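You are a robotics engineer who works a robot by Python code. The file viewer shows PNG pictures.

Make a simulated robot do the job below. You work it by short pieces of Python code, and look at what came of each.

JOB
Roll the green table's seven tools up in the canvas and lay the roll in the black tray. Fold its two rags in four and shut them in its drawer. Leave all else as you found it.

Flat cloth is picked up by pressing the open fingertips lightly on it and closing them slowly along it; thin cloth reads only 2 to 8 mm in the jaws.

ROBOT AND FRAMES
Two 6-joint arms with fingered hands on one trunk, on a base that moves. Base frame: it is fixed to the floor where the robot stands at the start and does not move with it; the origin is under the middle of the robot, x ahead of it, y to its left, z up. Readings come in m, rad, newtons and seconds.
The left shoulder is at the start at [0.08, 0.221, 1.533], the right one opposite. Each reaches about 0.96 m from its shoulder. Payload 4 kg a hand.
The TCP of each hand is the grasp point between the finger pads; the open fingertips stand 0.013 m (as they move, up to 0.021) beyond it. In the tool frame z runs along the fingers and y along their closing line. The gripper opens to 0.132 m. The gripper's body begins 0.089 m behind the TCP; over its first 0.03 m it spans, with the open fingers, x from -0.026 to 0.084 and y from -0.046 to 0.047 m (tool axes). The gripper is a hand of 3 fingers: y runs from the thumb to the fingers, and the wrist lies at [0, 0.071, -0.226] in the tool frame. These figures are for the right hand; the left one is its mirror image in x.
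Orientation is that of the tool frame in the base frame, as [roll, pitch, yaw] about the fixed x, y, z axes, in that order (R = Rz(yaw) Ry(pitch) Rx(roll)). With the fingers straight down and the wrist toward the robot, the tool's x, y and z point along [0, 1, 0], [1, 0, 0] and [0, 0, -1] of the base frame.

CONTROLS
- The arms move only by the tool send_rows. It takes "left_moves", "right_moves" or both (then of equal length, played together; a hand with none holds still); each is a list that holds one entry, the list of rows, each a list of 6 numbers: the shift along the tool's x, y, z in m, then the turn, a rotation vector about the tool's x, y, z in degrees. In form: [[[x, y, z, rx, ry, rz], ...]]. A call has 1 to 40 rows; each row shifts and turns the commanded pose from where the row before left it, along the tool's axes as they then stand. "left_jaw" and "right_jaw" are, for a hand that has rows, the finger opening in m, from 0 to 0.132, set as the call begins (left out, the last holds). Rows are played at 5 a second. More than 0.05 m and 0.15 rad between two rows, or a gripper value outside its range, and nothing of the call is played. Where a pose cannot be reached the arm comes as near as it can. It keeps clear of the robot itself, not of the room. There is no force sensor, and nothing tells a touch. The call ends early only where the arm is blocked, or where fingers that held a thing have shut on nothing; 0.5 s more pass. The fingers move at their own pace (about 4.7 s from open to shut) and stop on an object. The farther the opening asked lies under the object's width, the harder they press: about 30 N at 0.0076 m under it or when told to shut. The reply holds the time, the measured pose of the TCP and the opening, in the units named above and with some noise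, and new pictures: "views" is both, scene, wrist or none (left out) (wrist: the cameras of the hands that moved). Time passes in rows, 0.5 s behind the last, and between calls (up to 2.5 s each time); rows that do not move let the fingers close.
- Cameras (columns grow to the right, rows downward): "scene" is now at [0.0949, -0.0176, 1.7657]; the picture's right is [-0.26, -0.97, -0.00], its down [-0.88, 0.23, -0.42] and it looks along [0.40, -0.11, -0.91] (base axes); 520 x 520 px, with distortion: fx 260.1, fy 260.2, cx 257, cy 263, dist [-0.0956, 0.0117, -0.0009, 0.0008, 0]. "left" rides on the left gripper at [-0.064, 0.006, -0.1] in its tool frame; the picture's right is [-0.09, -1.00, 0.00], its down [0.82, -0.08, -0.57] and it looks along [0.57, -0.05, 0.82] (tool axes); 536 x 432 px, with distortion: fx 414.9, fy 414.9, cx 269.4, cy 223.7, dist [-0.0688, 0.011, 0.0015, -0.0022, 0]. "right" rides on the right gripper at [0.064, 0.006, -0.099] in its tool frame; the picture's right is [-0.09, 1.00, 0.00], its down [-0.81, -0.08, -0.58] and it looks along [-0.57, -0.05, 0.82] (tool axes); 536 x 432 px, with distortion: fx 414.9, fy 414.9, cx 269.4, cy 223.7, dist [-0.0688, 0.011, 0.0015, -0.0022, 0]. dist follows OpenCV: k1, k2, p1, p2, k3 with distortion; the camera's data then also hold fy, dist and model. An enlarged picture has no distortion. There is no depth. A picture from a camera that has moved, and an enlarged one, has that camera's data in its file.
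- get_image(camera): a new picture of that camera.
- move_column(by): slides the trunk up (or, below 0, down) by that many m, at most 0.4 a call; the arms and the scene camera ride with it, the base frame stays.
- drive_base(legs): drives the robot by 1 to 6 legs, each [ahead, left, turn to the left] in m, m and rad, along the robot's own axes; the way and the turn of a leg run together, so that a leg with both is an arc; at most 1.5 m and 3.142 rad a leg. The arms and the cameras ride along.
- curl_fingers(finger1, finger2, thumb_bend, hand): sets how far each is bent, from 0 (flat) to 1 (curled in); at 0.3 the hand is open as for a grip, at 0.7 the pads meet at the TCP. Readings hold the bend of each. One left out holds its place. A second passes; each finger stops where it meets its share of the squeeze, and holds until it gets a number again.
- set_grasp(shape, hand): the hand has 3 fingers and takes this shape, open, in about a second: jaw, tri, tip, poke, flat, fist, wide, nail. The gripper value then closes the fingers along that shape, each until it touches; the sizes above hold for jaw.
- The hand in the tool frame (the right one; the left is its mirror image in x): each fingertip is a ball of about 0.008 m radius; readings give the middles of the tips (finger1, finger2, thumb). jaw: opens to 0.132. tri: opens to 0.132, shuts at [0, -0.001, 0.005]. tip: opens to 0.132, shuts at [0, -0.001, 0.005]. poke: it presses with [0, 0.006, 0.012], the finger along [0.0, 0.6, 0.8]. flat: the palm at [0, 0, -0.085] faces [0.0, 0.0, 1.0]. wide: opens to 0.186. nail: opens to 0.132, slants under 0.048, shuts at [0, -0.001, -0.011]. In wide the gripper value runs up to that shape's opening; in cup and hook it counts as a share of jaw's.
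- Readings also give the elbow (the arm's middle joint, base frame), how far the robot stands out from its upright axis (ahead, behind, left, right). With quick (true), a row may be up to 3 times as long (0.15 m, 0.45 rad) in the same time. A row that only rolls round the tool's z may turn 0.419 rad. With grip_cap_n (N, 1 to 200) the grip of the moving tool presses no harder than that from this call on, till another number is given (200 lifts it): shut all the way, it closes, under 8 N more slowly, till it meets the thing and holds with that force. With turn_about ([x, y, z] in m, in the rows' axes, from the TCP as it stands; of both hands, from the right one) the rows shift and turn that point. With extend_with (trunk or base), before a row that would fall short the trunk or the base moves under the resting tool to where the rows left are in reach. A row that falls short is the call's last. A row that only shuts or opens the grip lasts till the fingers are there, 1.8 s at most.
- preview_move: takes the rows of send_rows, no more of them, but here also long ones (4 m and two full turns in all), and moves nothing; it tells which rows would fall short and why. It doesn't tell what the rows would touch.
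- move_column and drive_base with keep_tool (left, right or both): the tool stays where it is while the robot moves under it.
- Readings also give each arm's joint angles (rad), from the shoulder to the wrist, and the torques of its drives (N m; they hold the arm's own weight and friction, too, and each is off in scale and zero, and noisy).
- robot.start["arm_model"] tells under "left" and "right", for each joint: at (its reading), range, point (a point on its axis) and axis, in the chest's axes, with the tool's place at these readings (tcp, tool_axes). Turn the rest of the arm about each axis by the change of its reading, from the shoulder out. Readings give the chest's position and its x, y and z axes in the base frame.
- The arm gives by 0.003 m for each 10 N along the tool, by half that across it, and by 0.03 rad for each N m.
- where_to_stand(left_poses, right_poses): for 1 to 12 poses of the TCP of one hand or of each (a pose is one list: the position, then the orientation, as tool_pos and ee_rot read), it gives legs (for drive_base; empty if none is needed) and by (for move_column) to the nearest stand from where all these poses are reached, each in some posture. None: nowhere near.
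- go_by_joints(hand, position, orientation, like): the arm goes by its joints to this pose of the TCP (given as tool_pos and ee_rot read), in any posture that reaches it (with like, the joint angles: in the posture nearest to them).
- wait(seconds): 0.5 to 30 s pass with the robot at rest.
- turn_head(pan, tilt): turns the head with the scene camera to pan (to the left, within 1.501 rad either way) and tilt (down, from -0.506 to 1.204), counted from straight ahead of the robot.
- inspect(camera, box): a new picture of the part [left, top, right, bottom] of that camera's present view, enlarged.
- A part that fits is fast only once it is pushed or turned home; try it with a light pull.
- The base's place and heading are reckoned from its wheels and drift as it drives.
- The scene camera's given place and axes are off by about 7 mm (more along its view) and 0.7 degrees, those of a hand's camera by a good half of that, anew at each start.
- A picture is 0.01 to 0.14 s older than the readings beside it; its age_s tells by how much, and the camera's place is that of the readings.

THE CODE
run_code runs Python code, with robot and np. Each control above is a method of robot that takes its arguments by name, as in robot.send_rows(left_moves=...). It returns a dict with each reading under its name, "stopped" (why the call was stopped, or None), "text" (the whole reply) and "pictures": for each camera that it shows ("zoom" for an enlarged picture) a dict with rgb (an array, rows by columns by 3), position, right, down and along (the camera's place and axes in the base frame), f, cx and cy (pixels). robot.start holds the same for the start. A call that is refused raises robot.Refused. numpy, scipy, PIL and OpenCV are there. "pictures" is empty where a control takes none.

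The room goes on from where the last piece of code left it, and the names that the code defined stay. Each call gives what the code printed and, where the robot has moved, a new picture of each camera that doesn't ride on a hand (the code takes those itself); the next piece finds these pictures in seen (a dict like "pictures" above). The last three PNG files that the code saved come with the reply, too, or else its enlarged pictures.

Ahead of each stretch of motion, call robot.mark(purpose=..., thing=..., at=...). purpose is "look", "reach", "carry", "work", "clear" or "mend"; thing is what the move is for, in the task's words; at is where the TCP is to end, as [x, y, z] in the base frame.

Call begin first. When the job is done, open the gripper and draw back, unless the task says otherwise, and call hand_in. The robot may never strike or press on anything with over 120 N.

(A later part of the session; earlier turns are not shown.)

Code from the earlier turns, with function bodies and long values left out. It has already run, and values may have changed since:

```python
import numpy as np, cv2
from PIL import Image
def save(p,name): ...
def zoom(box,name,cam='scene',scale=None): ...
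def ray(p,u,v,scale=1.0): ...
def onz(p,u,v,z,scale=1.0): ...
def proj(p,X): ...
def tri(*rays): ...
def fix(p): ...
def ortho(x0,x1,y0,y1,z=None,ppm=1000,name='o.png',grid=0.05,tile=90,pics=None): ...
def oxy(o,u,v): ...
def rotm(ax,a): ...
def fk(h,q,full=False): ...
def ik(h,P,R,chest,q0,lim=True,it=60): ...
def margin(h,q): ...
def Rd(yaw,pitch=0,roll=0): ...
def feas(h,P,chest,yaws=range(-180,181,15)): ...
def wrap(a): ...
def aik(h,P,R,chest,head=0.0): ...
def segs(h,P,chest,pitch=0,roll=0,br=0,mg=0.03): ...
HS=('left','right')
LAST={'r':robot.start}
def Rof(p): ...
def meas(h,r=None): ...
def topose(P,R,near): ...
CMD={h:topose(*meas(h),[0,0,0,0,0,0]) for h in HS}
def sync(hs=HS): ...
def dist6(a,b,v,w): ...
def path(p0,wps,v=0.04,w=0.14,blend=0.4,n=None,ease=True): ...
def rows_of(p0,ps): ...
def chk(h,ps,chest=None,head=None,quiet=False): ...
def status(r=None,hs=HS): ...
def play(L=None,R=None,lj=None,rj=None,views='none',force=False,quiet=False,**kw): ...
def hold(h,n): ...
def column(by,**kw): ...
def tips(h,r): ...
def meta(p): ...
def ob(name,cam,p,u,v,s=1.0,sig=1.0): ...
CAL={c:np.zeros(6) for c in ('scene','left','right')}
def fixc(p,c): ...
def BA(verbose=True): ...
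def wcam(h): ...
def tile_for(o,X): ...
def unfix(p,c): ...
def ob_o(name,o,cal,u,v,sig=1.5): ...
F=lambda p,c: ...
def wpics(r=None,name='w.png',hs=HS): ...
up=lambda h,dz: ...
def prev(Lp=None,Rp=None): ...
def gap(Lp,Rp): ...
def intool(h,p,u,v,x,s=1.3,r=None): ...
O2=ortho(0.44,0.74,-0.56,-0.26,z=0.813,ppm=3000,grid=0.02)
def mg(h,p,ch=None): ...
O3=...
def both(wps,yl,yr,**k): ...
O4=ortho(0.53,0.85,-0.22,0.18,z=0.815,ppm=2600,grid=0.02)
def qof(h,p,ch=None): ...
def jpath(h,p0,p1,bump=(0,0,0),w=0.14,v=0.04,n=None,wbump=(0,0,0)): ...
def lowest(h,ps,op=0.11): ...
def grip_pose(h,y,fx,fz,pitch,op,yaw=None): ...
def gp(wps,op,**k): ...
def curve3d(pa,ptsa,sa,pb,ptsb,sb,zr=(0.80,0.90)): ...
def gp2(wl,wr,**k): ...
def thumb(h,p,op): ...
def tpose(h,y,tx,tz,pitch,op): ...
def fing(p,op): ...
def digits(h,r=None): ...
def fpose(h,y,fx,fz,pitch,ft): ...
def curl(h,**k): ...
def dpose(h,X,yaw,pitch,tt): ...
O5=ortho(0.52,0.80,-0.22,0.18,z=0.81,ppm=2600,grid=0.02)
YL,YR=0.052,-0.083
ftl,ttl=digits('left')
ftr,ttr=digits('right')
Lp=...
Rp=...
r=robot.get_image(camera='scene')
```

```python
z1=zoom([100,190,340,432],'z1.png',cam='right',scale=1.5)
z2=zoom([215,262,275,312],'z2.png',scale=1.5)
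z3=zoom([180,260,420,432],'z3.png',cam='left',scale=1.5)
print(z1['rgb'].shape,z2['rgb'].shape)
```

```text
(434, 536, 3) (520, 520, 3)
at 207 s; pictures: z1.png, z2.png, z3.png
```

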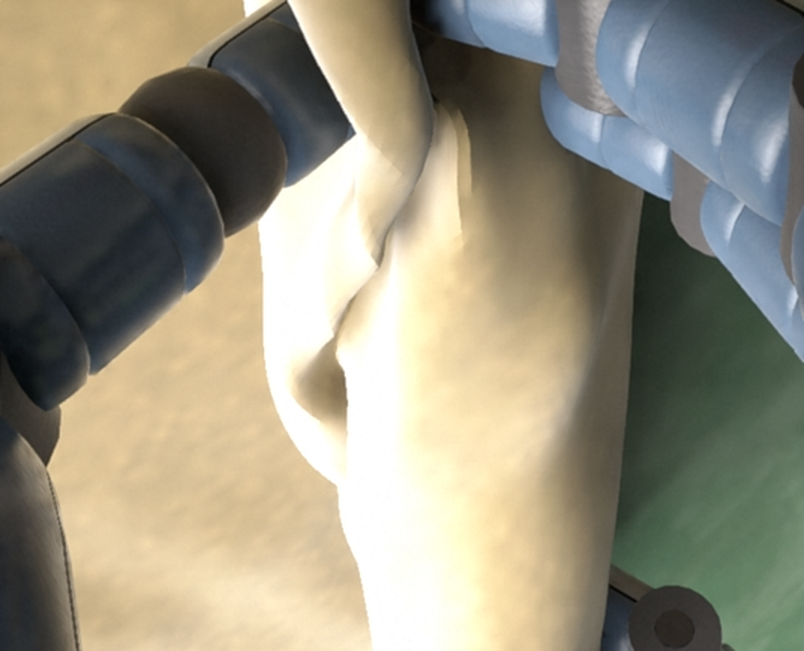

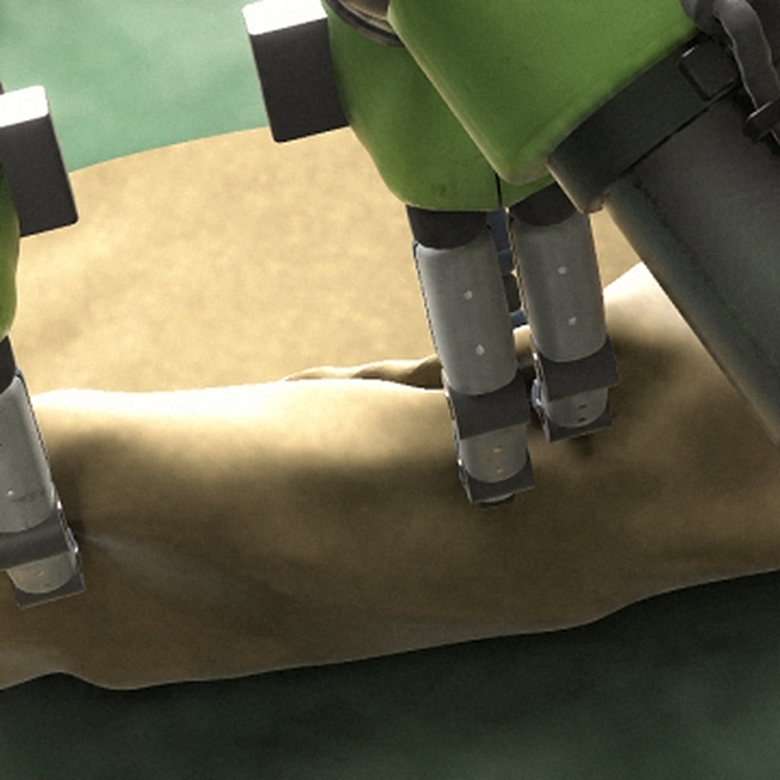

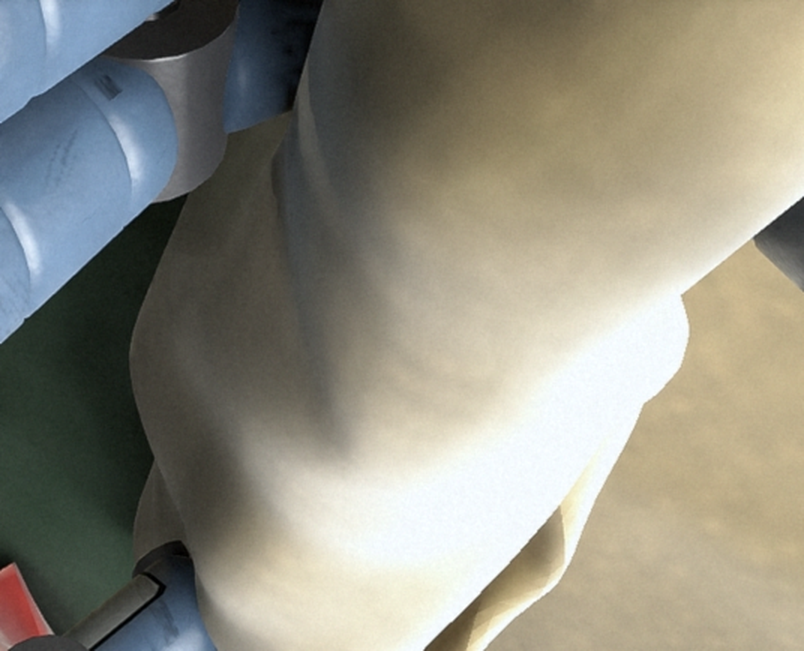

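```python
YL,YR=0.068,-0.088
P={}
for h,y,yaw in (('left',YL,-180),('right',YR,180)):
    c=CMD[h]
    P[h]=hold(h,3)+path(c,[(c[0]+0.022,c[1],c[2]+0.036,yaw,-28,0,0.018),(0.665,y,0.895,yaw,-10,0,0.03),(0.695,y,0.862,yaw,0,0,0.025)],n=9)
    chk(h,P[h])
print(gap(P['left'],P['right']), prev(P['left'],P['right']))
robot.mark(purpose='reach',thing='canvas flap',at=[0.695,YL,0.815])
r=play(P['left'],P['right'],lj=0.034,rj=0.034,views='wrist',grip_cap_n=16)
W=wpics(r)
o=ortho(0.45,0.85,-0.25,0.25,z=0.803,ppm=2000)
```

```text
chk left: 12 rows, min margin 0.26 at row 8 [   0.66     0.066    0.893 -180.     -11.742    0.   ], max joint step 0.12
  chk right: 12 rows, min margin 0.21 at row 6 [  0.627  -0.085   0.888 180.    -23.745   0.   ], max joint step 0.13
  hands gap min 0.006 at row 4
0.005694386903024096 True
  left: pos [0.6947 0.0682 0.8626] err mm [-0.3  0.2  0.6] deg [-0.   0.2  0.1] width 0.0332 bend [0.6, 0.6, 0.6]
  right: pos [ 0.6946 -0.088   0.8624] err mm [-0.4  0.   0.4] deg [ 0.1 -0.   0.1] width 0.0353 bend [0.6, 0.6, 0.59]
  t 211.0 stopped None chest [0.2218, -0.0011, 1.4168]
at 211 s; pictures: scene, w.png, o.png
```

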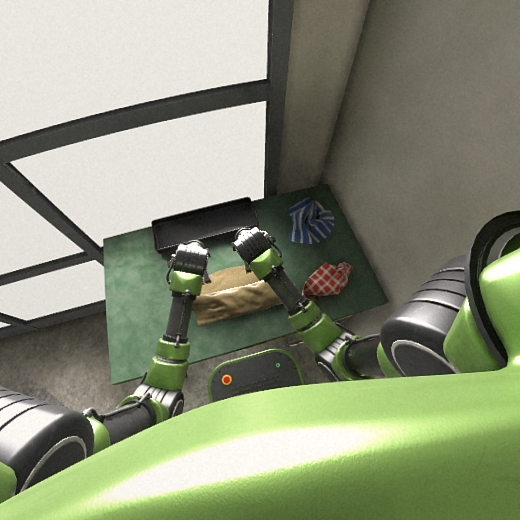

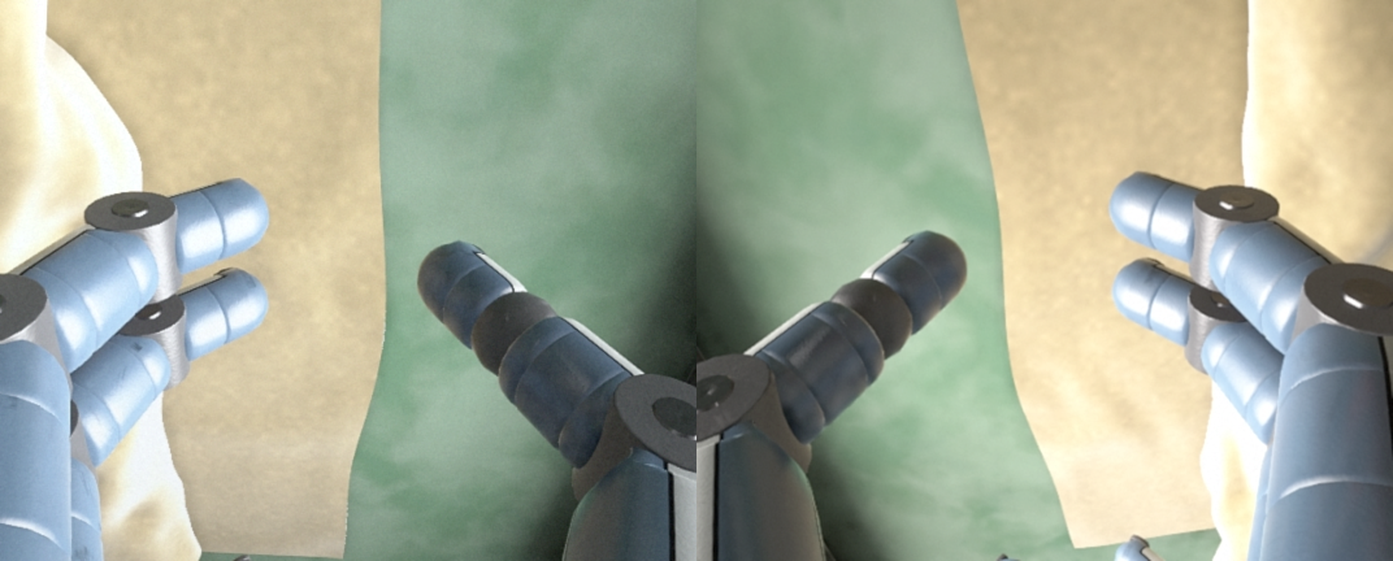

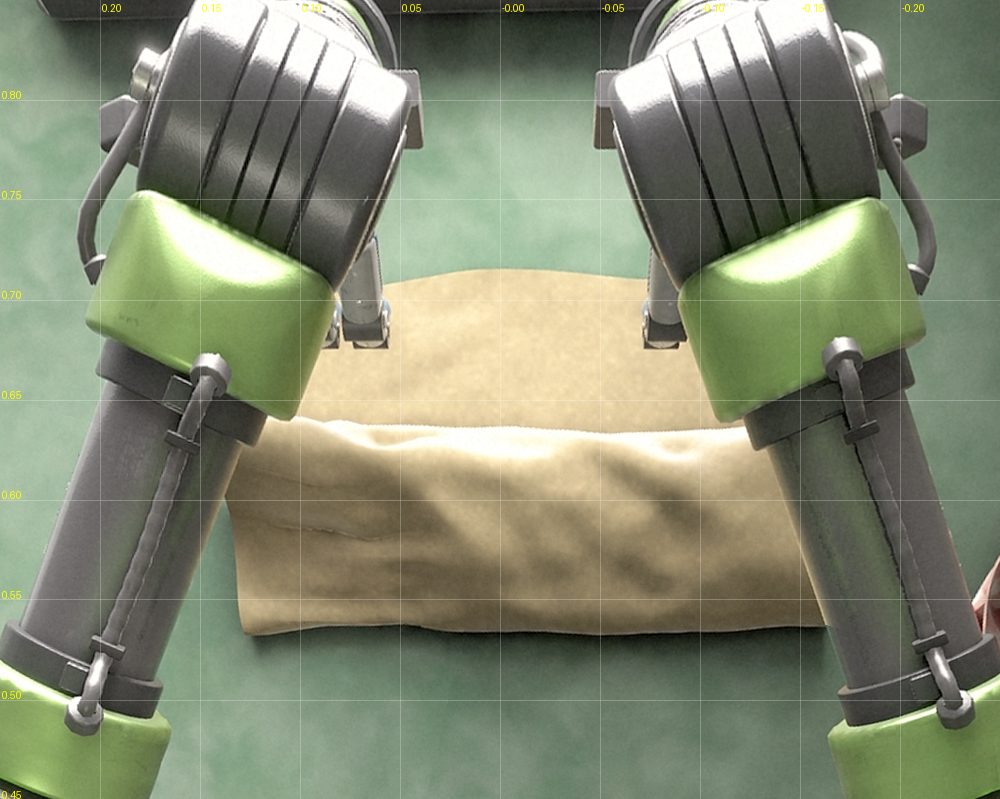

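```python
for h,pts,ox in (('left',[(380,5),(380,150),(385,330),(345,555),(203,552),(45,5),(48,35),(100,85),(140,160),(165,440)],0),('right',[(960,5),(998,200),(1010,370),(1072,547),(1215,528),(1250,5),(1243,150),(1210,430)],697)):
    for u,v in pts: print(h,(u,v),np.round(onz(W[h],u-ox,v,0.803,1.3),3),np.round(onz(W[h],u-ox,v,0.82,1.3),3))
zl=robot.inspect(camera='left',box=[0,0,200,432])['pictures']['zoom']['rgb']
zr=robot.inspect(camera='right',box=[336,0,536,432])['pictures']['zoom']['rgb']
im=np.hstack([zl,zr]); im=(255*(im/255.)**2.5).astype(np.uint8)
Image.fromarray(im).resize((im.shape[1]*2,im.shape[0]*2),Image.LANCZOS).save('z1.png')
z2=zoom([190,262,290,332],'z2.png',scale=2.2)
```

```text
left (380, 5) [0.7   0.119 0.803] [0.699 0.121 0.82 ]
left (380, 150) [0.705 0.078 0.803] [0.704 0.085 0.82 ]
left (385, 330) [0.716 0.008 0.803] [0.713 0.022 0.82 ]
left (345, 555) [ 0.716 -0.157  0.803] [ 0.713 -0.125  0.82 ]
left (203, 552) [ 0.636 -0.162  0.803] [ 0.642 -0.131  0.82 ]
left (45, 5) [0.61  0.111 0.803] [0.618 0.114 0.82 ]
left (48, 35) [0.609 0.104 0.803] [0.618 0.107 0.82 ]
left (100, 85) [0.622 0.091 0.803] [0.629 0.096 0.82 ]
left (140, 160) [0.631 0.068 0.803] [0.637 0.076 0.82 ]
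left (165, 440) [ 0.625 -0.066  0.803] [ 0.632 -0.045  0.82 ]
right (960, 5) [ 0.713 -0.137  0.803] [ 0.71  -0.139  0.82 ]
right (998, 200) [ 0.71  -0.078  0.803] [ 0.708 -0.086  0.82 ]
right (1010, 370) [ 0.716 -0.001  0.803] [ 0.713 -0.017  0.82 ]
right (1072, 547) [0.698 0.14  0.803] [0.697 0.109 0.82 ]
right (1215, 528) [0.618 0.129 0.803] [0.625 0.099 0.82 ]
right (1250, 5) [ 0.633 -0.131  0.803] [ 0.639 -0.133  0.82 ]
right (1243, 150) [ 0.631 -0.089  0.803] [ 0.637 -0.095  0.82 ]
right (1210, 430) [0.629 0.045 0.803] [0.635 0.024 0.82 ]
at 211 s; pictures: z2.png
```

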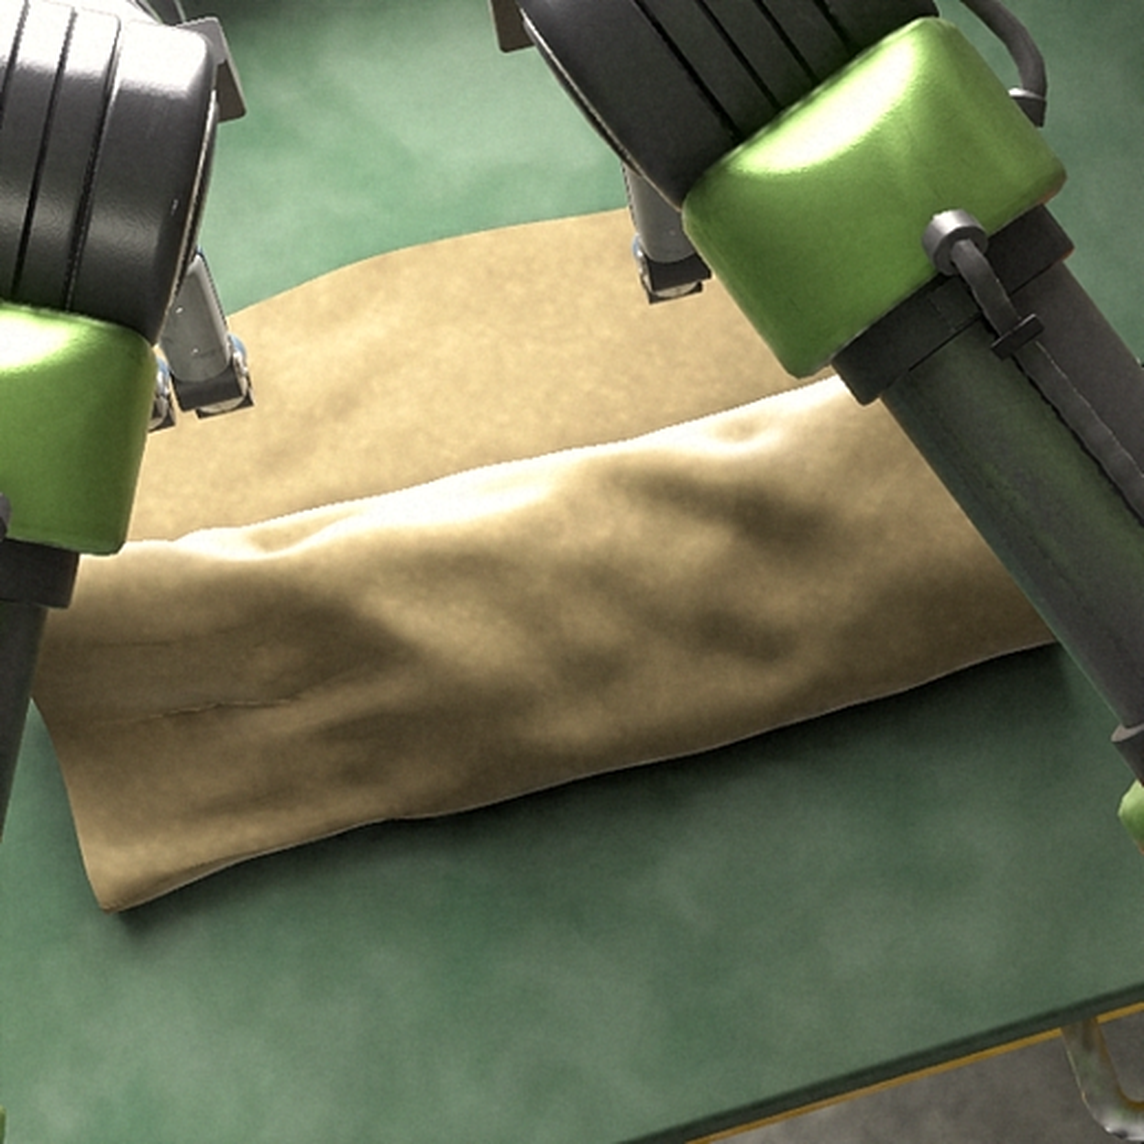

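```python
print({h:digits(h) for h in HS})
YS={'left':0.050,'right':-0.082}; YW={'left':-180,'right':180}
def two_tip(h,y,fx,fz,tz,op):
    """pose with the finger tips at (fx,fz) and the thumb tip at height tz"""
    f=np.array([0,op/2+0.008,0.005]); t=np.array([0,-op/2-0.009,0.0042])
    ps=np.linspace(-30,30,6001); 
    d=np.array([(Rd(YW[h],p,0)@(t-f))[2] for p in ps[::10]]); p=np.interp(tz-fz,d,ps[::10]) if d[0]<d[-1] else np.interp(tz-fz,d[::-1],ps[::10][::-1])
    return fpose(h,y,fx,fz,p,f)
P={}
for h in HS:
    g=two_tip(h,YS[h],0.645,0.8135,0.8090,0.034); print(g)
    P[h]=path(CMD[h],[tuple(g+[0.004,0,0.014,0,0,0])+(0.02,),tuple(g)+(0.005,)]); chk(h,P[h])
print(gap(P['left'],P['right']),prev(P['left'],P['right']))
robot.mark(purpose='reach',thing='canvas flap',at=list(P['left'][-1][:3]))
r=play(P['left'],P['right'],views='wrist')
for h in HS: print(h,np.round(tips(h,r),4).tolist())
W=wpics(r)
```

```text
{'left': (array([0.    , 0.025 , 0.0043]), array([-0.    , -0.0269,  0.0062])), 'right': (array([-0.    ,  0.025 ,  0.0052]), array([ 0.    , -0.0263,  0.0045]))}
[   0.6704    0.05      0.8159 -180.       -5.9602    0.    ]
  chk left: 6 rows, min margin 0.33 at row 0 [   0.69     0.064    0.855 -180.      -1.317    0.   ], max joint step 0.04
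[  0.6704  -0.082    0.8159 180.      -5.9602   0.    ]
  chk right: 6 rows, min margin 0.27 at row 0 [  0.69   -0.087   0.855 180.     -1.388   0.   ], max joint step 0.04
  hands gap min 0.002 at row 5
0.0020000000000000018 True
  left: pos [0.671  0.05   0.8182] err mm [0.6 0.  2.3] deg [ 0.1 -0.4  0.1] width 0.0335 bend [0.6, 0.6, 0.6]
  right: pos [ 0.6703 -0.0814  0.8171] err mm [-0.1  0.6  1.2] deg [-0.1 -0.3  0.1] width 0.0353 bend [0.6, 0.6, 0.59]
  t 212.5 stopped None chest [0.2215, -0.001, 1.4169]
left [[0.6456, 0.0616, 0.8166], [0.6458, 0.038, 0.816], [0.6959, 0.05, 0.8121]]
right [[0.6448, -0.0933, 0.815], [0.645, -0.069, 0.8139], [0.696, -0.0816, 0.81]]
at 213 s; pictures: scene, w.png
```

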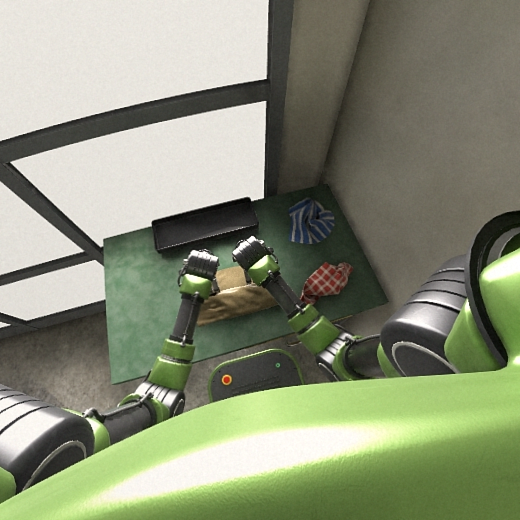

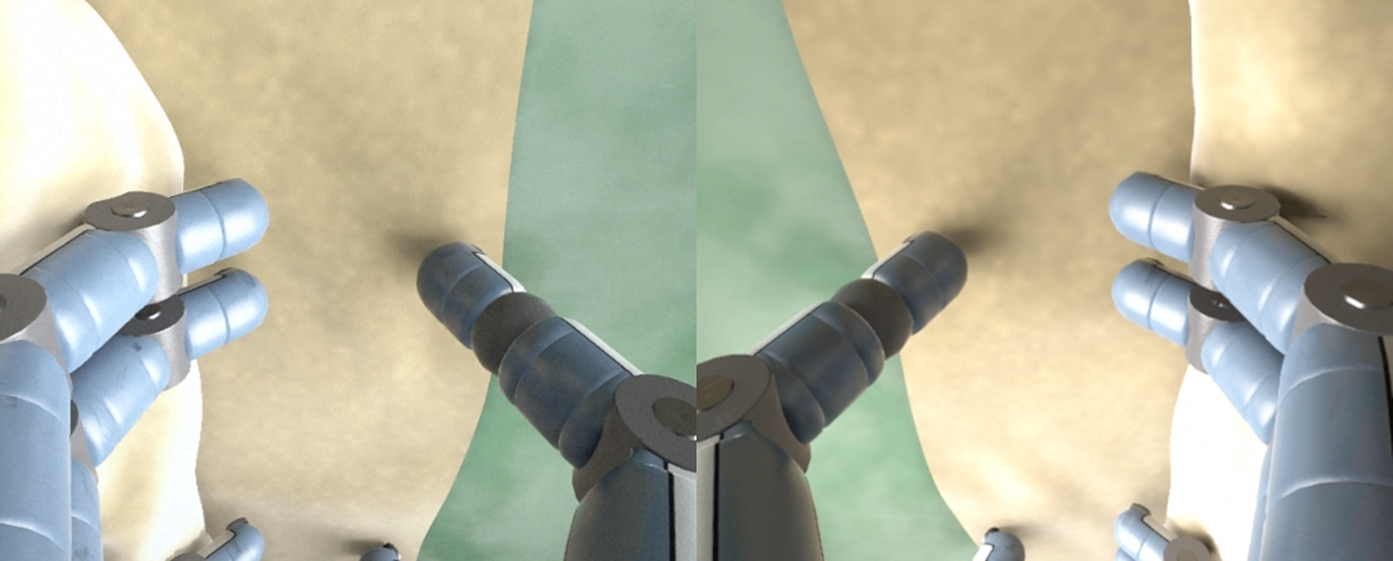

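```python
P={}
ops=np.linspace(0.034,0.104,13)[1:]; fxs=np.linspace(0.645,0.630,13)[1:]
for h in HS:
    P[h]=[two_tip(h,YS[h],fx,0.8135,0.8090,op) for fx,op in zip(fxs,ops)]; chk(h,P[h])
print(prev(P['left'],P['right']))
robot.mark(purpose='work',thing='canvas roll (tighten)',at=list(P['left'][-1][:3]))
r=play(P['left'],P['right'],lj=0.104,rj=0.104,views='wrist',grip_cap_n=30)
for h in HS: print(h,np.round(tips(h,r),4).tolist())
W=wpics(r)
o=ortho(0.45,0.85,-0.25,0.25,z=0.803,ppm=2000)
```

```text
chk left: 12 rows, min margin 0.39 at row 0 [   0.672    0.05     0.816 -180.      -5.347    0.   ], max joint step 0.01
  chk right: 12 rows, min margin 0.30 at row 0 [  0.672  -0.082   0.816 180.     -5.347   0.   ], max joint step 0.01
True
  left: pos [0.6896 0.0496 0.816 ] err mm [-0.6 -0.4  0.1] deg [-0.2 -0.  -0. ] width 0.1032 bend [0.38, 0.38, 0.39]
  right: pos [ 0.6898 -0.0822  0.816 ] err mm [-0.4 -0.2  0.1] deg [0.1 0.1 0.1] width 0.1042 bend [0.39, 0.38, 0.39]
  t 215.5 stopped None chest [0.2219, -0.0011, 1.4168]
left [[0.6289, 0.062, 0.8133], [0.6287, 0.0374, 0.8138], [0.7501, 0.0495, 0.8089]]
right [[0.63, -0.0944, 0.8131], [0.6295, -0.0702, 0.8138], [0.7509, -0.0825, 0.8092]]
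at 216 s; pictures: scene, w.png, o.png
```

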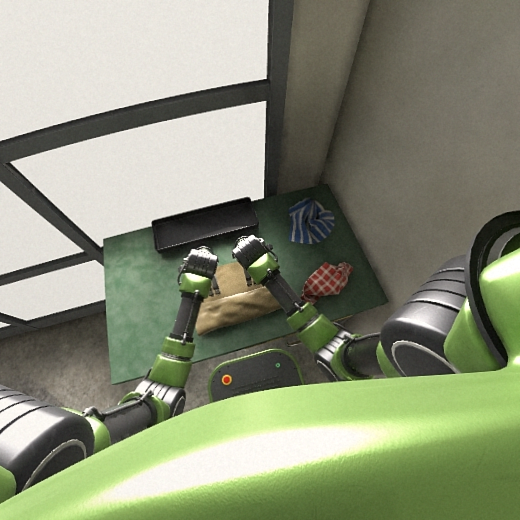

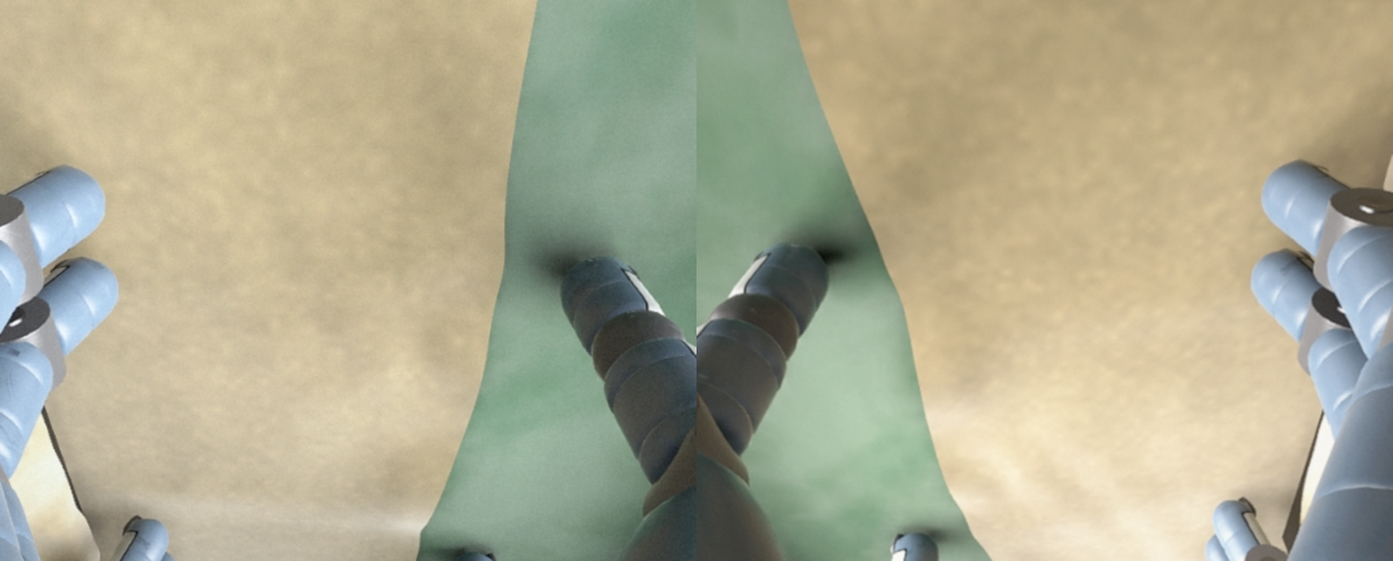

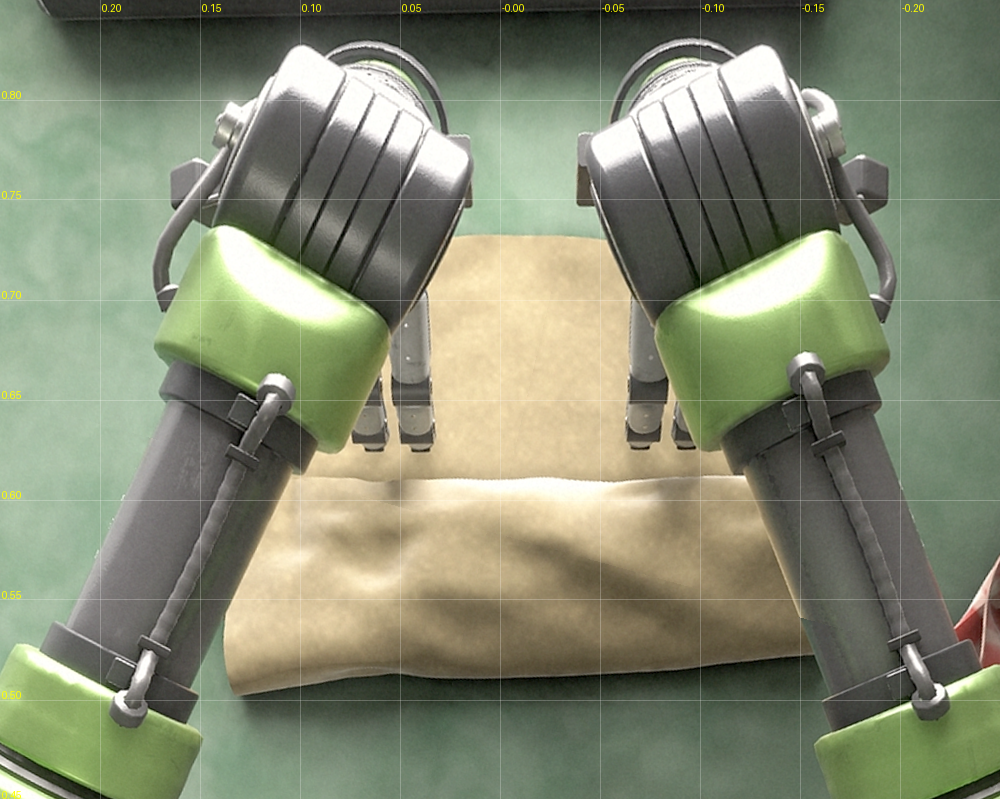

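```python
zl=robot.inspect(camera='left',box=[0,290,142,432])['pictures']['zoom']['rgb']
zr=robot.inspect(camera='right',box=[394,290,536,432])['pictures']['zoom']['rgb']
im=np.hstack([zl,zr]); Image.fromarray(im).resize((int(im.shape[1]*1.5),int(im.shape[0]*1.5)),Image.LANCZOS).save('z1.png')
z2=zoom([188,268,288,342],'z2.png',scale=2.4)
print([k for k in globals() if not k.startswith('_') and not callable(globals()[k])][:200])
import os; print(sorted(os.listdir('.')))
```

```text
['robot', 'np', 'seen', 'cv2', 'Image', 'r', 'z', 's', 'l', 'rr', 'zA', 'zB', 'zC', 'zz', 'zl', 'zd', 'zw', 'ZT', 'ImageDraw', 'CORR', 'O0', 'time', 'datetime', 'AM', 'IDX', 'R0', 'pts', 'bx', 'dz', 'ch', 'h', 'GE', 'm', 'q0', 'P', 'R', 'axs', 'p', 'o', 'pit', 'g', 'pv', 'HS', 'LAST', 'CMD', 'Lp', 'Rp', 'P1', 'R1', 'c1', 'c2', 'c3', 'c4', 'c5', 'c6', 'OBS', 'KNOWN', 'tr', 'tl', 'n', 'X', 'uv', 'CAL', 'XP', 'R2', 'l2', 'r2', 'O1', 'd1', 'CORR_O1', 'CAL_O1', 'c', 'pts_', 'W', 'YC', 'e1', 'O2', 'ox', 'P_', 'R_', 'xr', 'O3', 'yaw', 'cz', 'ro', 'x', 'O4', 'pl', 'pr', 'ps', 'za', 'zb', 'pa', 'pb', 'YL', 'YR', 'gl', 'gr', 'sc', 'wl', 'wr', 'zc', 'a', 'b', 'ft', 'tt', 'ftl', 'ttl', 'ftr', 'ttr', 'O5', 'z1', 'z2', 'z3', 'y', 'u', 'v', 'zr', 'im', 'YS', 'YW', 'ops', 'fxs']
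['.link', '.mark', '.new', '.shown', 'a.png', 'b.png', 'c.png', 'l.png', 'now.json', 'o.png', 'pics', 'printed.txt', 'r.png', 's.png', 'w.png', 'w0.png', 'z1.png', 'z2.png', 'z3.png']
at 216 s; pictures: z1.png, z2.png
```

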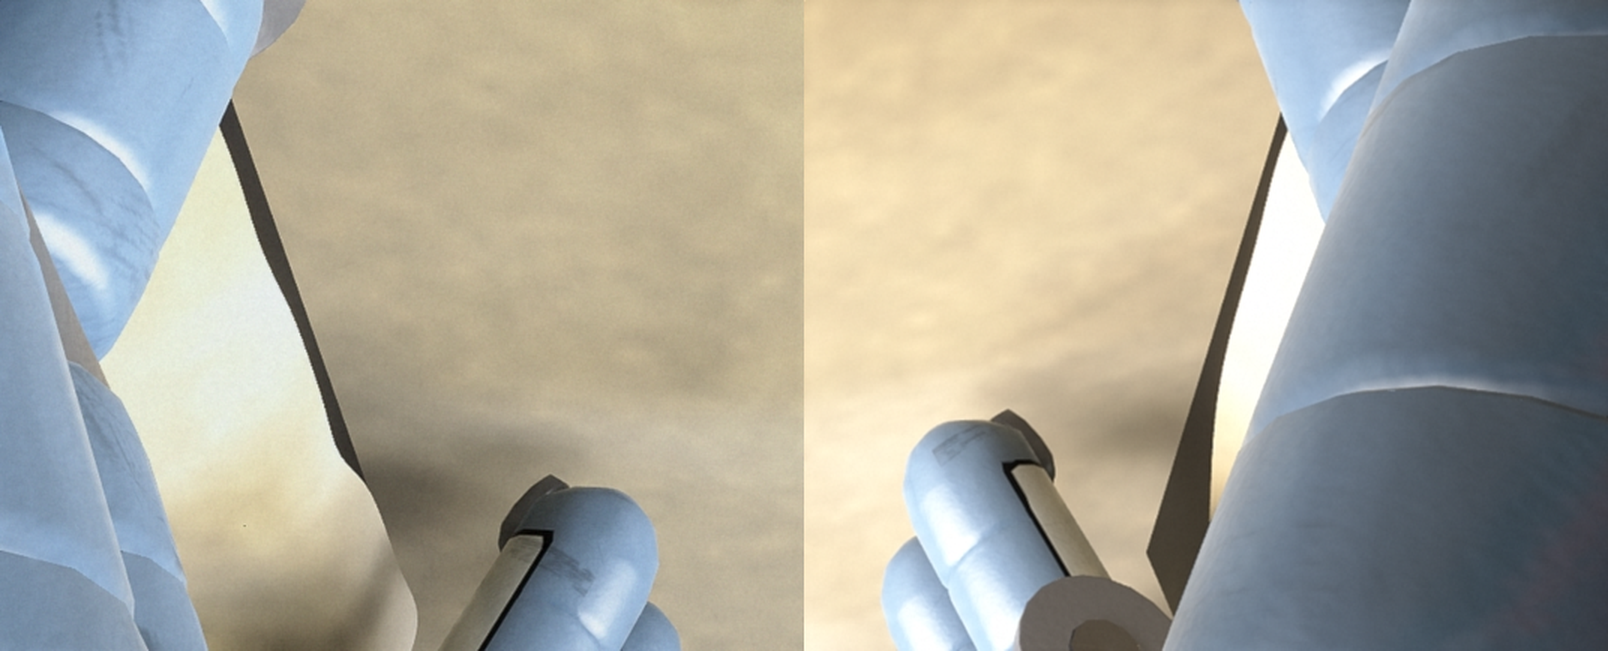

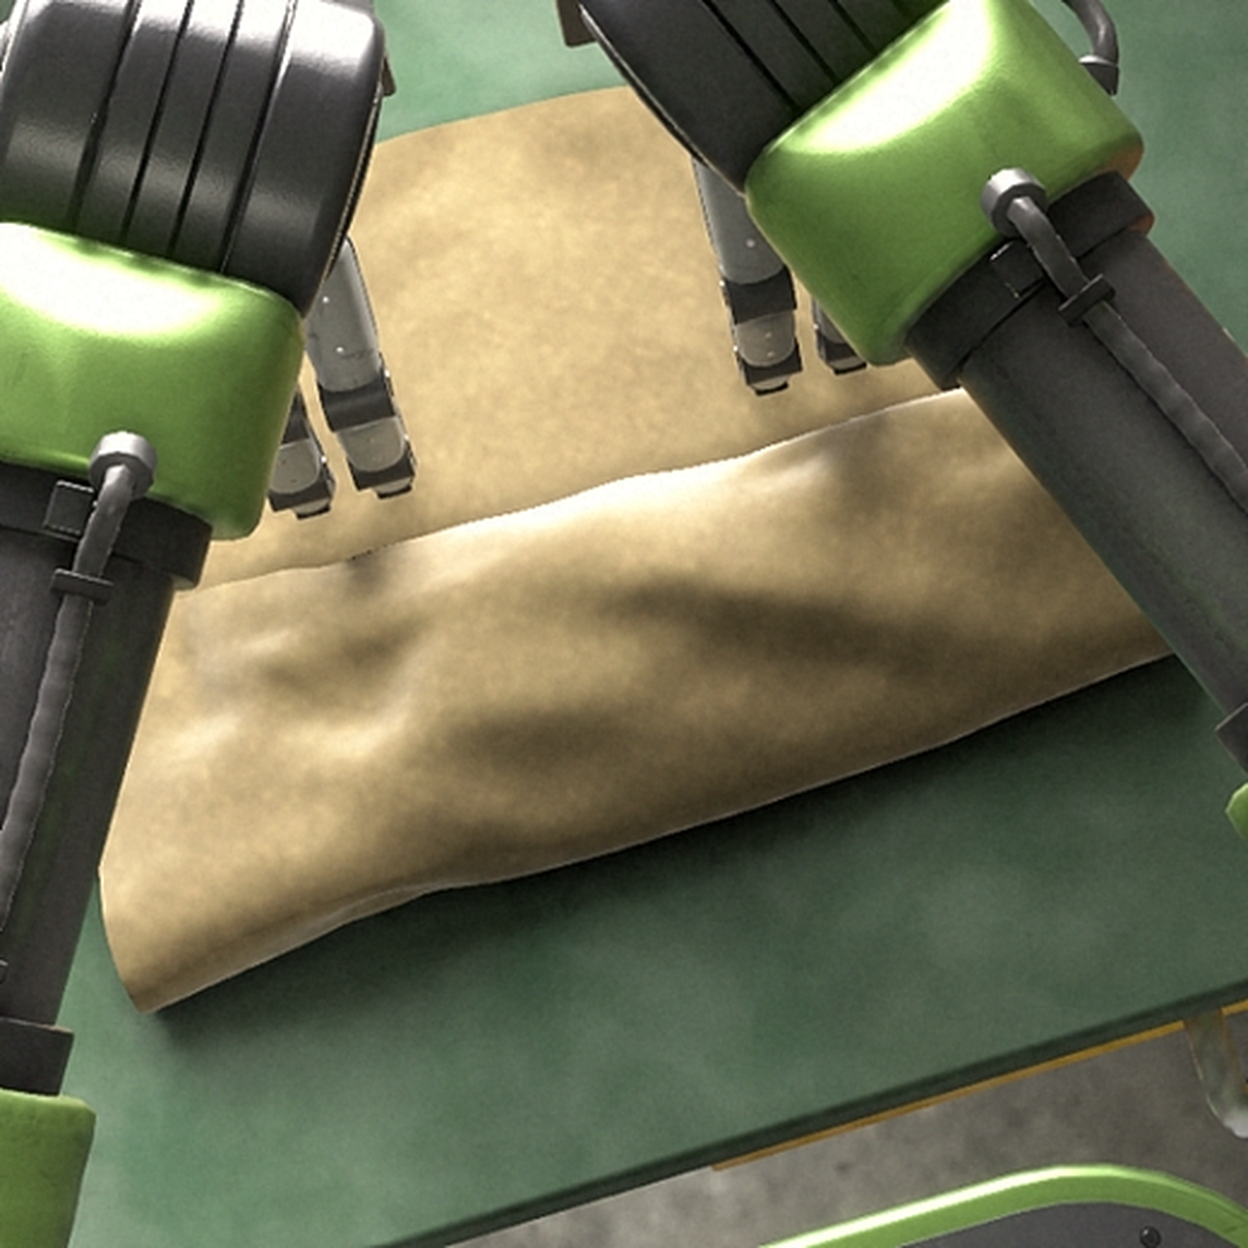

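```python
ims=[]
for O in (O2,O3,O4,O5):
    print(O['raw'].shape,O['x1'],O['y1'],O['ppm'])
    im=Image.fromarray((255*(O['raw']/255.)**0.75).astype(np.uint8)); k=1400/O['ppm']; im=im.resize((int(im.width*k),int(im.height*k)),Image.LANCZOS); ims.append(im)
Wd=max(i.width for i in ims); Hd=max(i.height for i in ims)
S=Image.new('RGB',(2*Wd,2*Hd))
for k,i in enumerate(ims): S.paste(i,((k%2)*Wd,(k//2)*Hd))
S.save('a.png'); print(S.size)
print(len(os.listdir('pics')), sorted(os.listdir('pics'))[-10:])
```

```text
(900, 900, 3) 0.74 -0.26 3000
(968, 968, 3) 0.86 0.2 2200
(831, 1040, 3) 0.85 0.18 2600
(728, 1040, 3) 0.8 0.18 2600
(1232, 1232)
592 ['327_zoom.json', '327_zoom.png', '328_scene.json', '328_scene.png', '329_zoom.json', '329_zoom.png', '330_zoom.json', '330_zoom.png', '331_zoom.json', '331_zoom.png']
at 216 s; pictures: a.png
```

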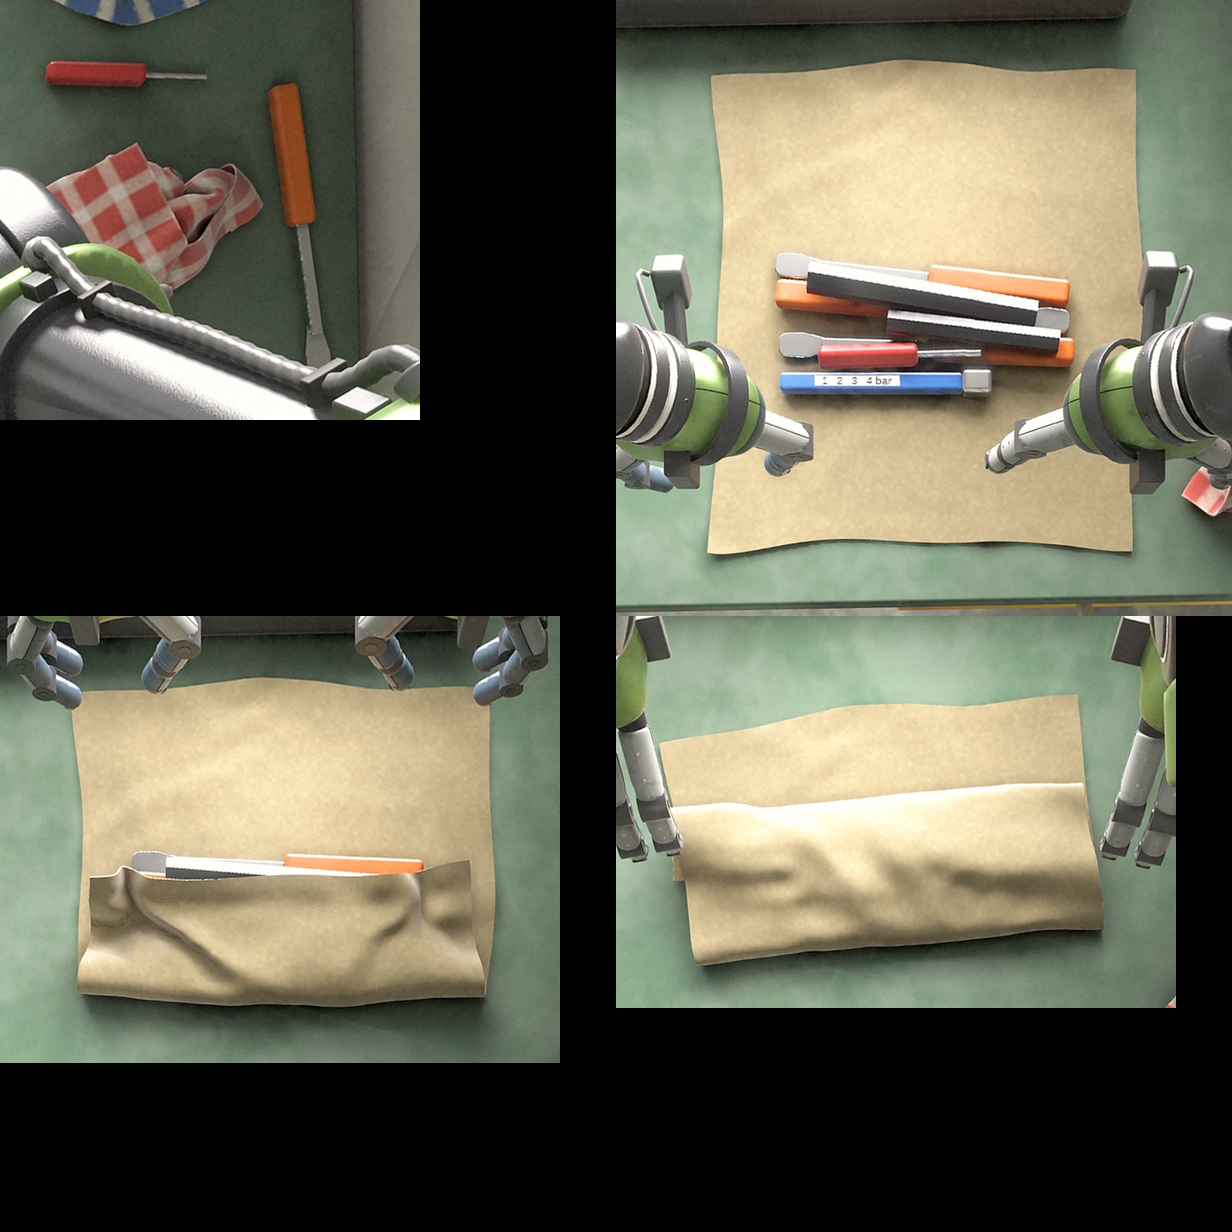

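```python
zr_=fixc(robot.inspect(camera='right',box=[394,290,536,432])['pictures']['zoom'],CAL['right'])
zl_=fixc(robot.inspect(camera='left',box=[0,290,142,432])['pictures']['zoom'],CAL['left'])
print(zr_['rgb'].shape)
w_=zl_['rgb'].shape[1]*1.5
for u,v in [(1148,552),(1280,120),(1172,612),(1213,480)]:
    print('R',np.round(onz(zr_,u-w_,v,0.811,1.5),3),np.round(onz(zr_,u-w_,v,0.818,1.5),3))
for u,v in [(232,100),(358,470),(220,125),(410,600)]:
    print('L',np.round(onz(zl_,u,v,0.811,1.5),3),np.round(onz(zl_,u,v,0.818,1.5),3))
for x in (0.46,0.48,0.50,0.53,0.56):
    for pit in (0,15,30,45):
        print(x,pit,[round(chk(h,[np.array([x,y,0.835,YW[h],pit,0])],quiet=True)[0],2) for h,y in (('left',0.06),('right',-0.085))],end=' | ')
    print()
```

```text
(434, 536, 3)
R [0.607 0.057 0.811] [0.612 0.044 0.818]
R [ 0.607 -0.016  0.811] [ 0.612 -0.024  0.818]
R [0.601 0.072 0.811] [0.607 0.058 0.818]
R [0.602 0.044 0.811] [0.607 0.031 0.818]
L [ 0.606 -0.008  0.811] [0.611 0.    0.818]
L [ 0.606 -0.065  0.811] [ 0.611 -0.053  0.818]
L [ 0.604 -0.012  0.811] [ 0.61  -0.003  0.818]
L [ 0.606 -0.091  0.811] [ 0.612 -0.077  0.818]
0.46 0 [np.float64(0.39), np.float64(0.36)] | 0.46 15 [np.float64(0.44), np.float64(0.41)] | 0.46 30 [np.float64(0.22), np.float64(0.2)] | 0.46 45 [np.float64(0.0), np.float64(-0.05)] | 
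0.48 0 [np.float64(0.41), np.float64(0.38)] | 0.48 15 [np.float64(0.45), np.float64(0.42)] | 0.48 30 [np.float64(0.34), np.float64(0.35)] | 0.48 45 [np.float64(0.12), np.float64(0.09)] | 
0.5 0 [np.float64(0.43), np.float64(0.4)] | 0.5 15 [np.float64(0.46), np.float64(0.43)] | 0.5 30 [np.float64(0.46), np.float64(0.49)] | 0.5 45 [np.float64(0.24), np.float64(0.23)] | 
0.53 0 [np.float64(0.46), np.float64(0.43)] | 0.53 15 [np.float64(0.48), np.float64(0.45)] | 0.53 30 [np.float64(0.58), np.float64(0.54)] | 0.53 45 [np.float64(0.43), np.float64(0.45)] | 
0.56 0 [np.float64(0.5), np.float64(0.48)] | 0.56 15 [np.float64(0.51), np.float64(0.48)] | 0.56 30 [np.float64(0.59), np.float64(0.56)] | 0.56 45 [np.float64(0.61), np.float64(0.58)] | 
at 216 s; pictures: 332_zoom.png, 333_zoom.png
```

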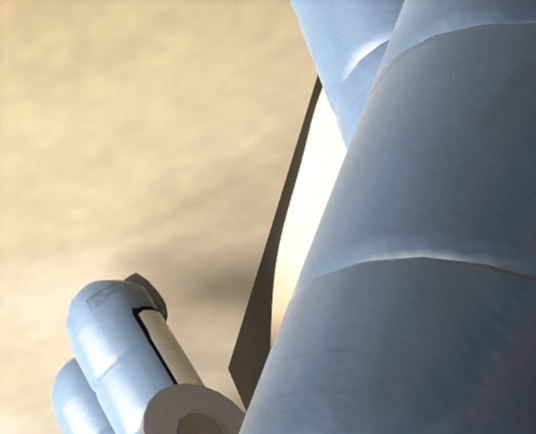

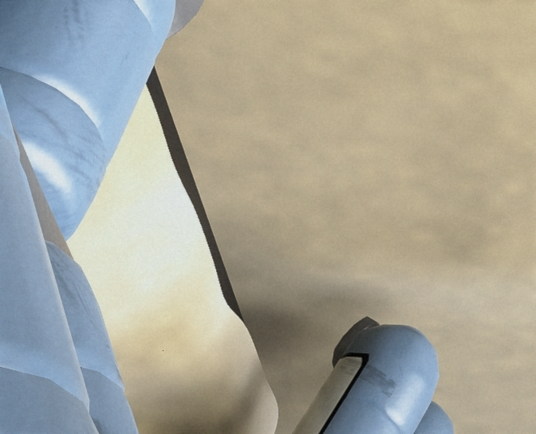

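```python
P={}
ops=np.linspace(0.104,0.058,10)[1:]; tz=[0.815,0.820,0.822,0.822,0.822,0.821,0.819,0.816,0.813]
for h in HS:
    P[h]=[two_tip(h,YS[h],0.630,0.8150,t,op) for t,op in zip(tz,ops)]+[two_tip(h,YS[h],0.630,0.8140,0.8100,0.058),two_tip(h,YS[h],0.630,0.8135,0.8083,0.058)]; chk(h,P[h])
print(prev(P['left'],P['right']))
robot.mark(purpose='mend',thing='canvas flap (pin it)',at=list(P['left'][-1][:3]))
r=play(P['left'],P['right'],lj=0.058,rj=0.058,views='wrist',grip_cap_n=30)
for h in HS: print(h,np.round(tips(h,r),4).tolist())
W=wpics(r)
```

```text
chk left: 11 rows, min margin 0.40 at row 10 [   0.667    0.05     0.816 -180.      -4.587    0.   ], max joint step 0.04
  chk right: 11 rows, min margin 0.32 at row 10 [  0.667  -0.082   0.816 180.     -4.587   0.   ], max joint step 0.04
True
  left: pos [0.6673 0.0499 0.8173] err mm [ 0.  -0.1  1.8] deg [ 0.  -0.5  0.1] width 0.0573 bend [0.53, 0.53, 0.52]
  right: pos [ 0.6673 -0.0819  0.8173] err mm [0.  0.1 1.8] deg [ 0.  -0.4  0.1] width 0.0577 bend [0.52, 0.53, 0.52]
  t 218.1 stopped None chest [0.2215, -0.0012, 1.4169]
left [[0.6316, 0.0616, 0.815], [0.6306, 0.0375, 0.8145], [0.7051, 0.0503, 0.811]]
right [[0.6294, -0.0948, 0.8149], [0.6306, -0.0702, 0.8147], [0.7043, -0.082, 0.8101]]
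at 218 s; pictures: scene, w.png
```

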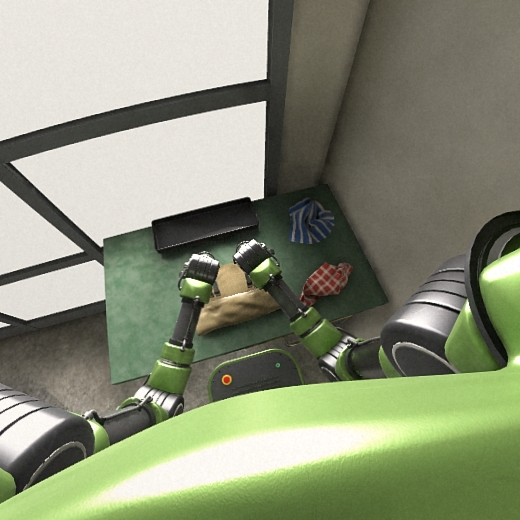

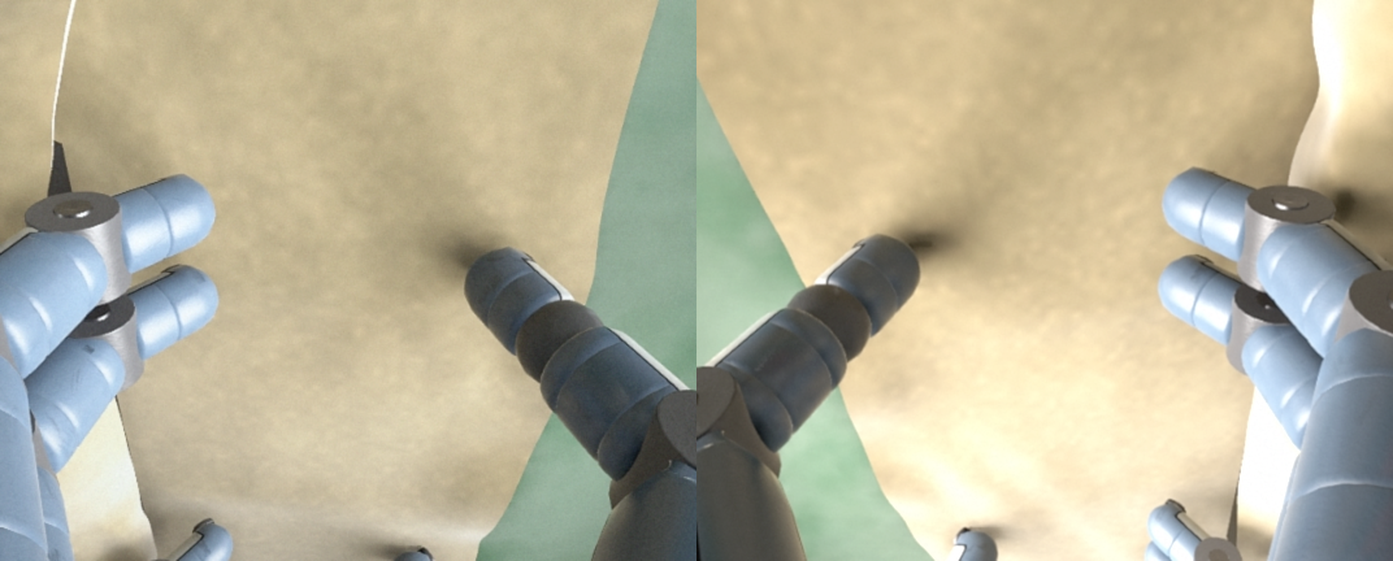

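```python
def pin_tip(h,y,tx,tz,fz,op):
    p=two_tip(h,y,0.6,fz,tz,op); return tpose(h,y,tx,tz,p[4],op)
TX=thumb('left',CMD['left'],0.058)[0] if False else (CMD['left'][:3]+Rof(CMD['left'])@[0,-0.029-0.009,0.0042])[0]; print(TX)
ops=np.linspace(0.058,0.105,9)[1:]
P={h:[pin_tip(h,YS[h],TX,0.8080,0.8128,op) for op in ops] for h in HS}
print(prev(P['left'],P['right']))
robot.mark(purpose='work',thing='tools in the canvas (push together)',at=list(P['left'][-1][:3]))
r=play(P['left'],P['right'],lj=0.105,rj=0.105,views='wrist',grip_cap_n=30)
for h in HS: print(h,np.round(tips(h,r),4).tolist())
W=wpics(r)
o=ortho(0.42,0.82,-0.25,0.25,z=0.803,ppm=2000)
```

```text
0.7048237929438357
True
  left: pos [0.6436 0.0495 0.8162] err mm [ 0.  -0.5  1.2] deg [ 0.2 -0.2  0.1] width 0.1026 bend [0.38, 0.38, 0.4]
  right: pos [ 0.6434 -0.082   0.8153] err mm [-0.2 -0.   0.3] deg [0.2 0.1 0.1] width 0.1051 bend [0.38, 0.38, 0.38]
  t 220.2 stopped None chest [0.2212, -0.0011, 1.4167]
left [[0.5828, 0.0613, 0.8134], [0.5833, 0.0369, 0.8138], [0.7038, 0.049, 0.8102]]
right [[0.5829, -0.0934, 0.8135], [0.582, -0.0699, 0.814], [0.7081, -0.0816, 0.8094]]
at 221 s; pictures: scene, w.png, o.png
```

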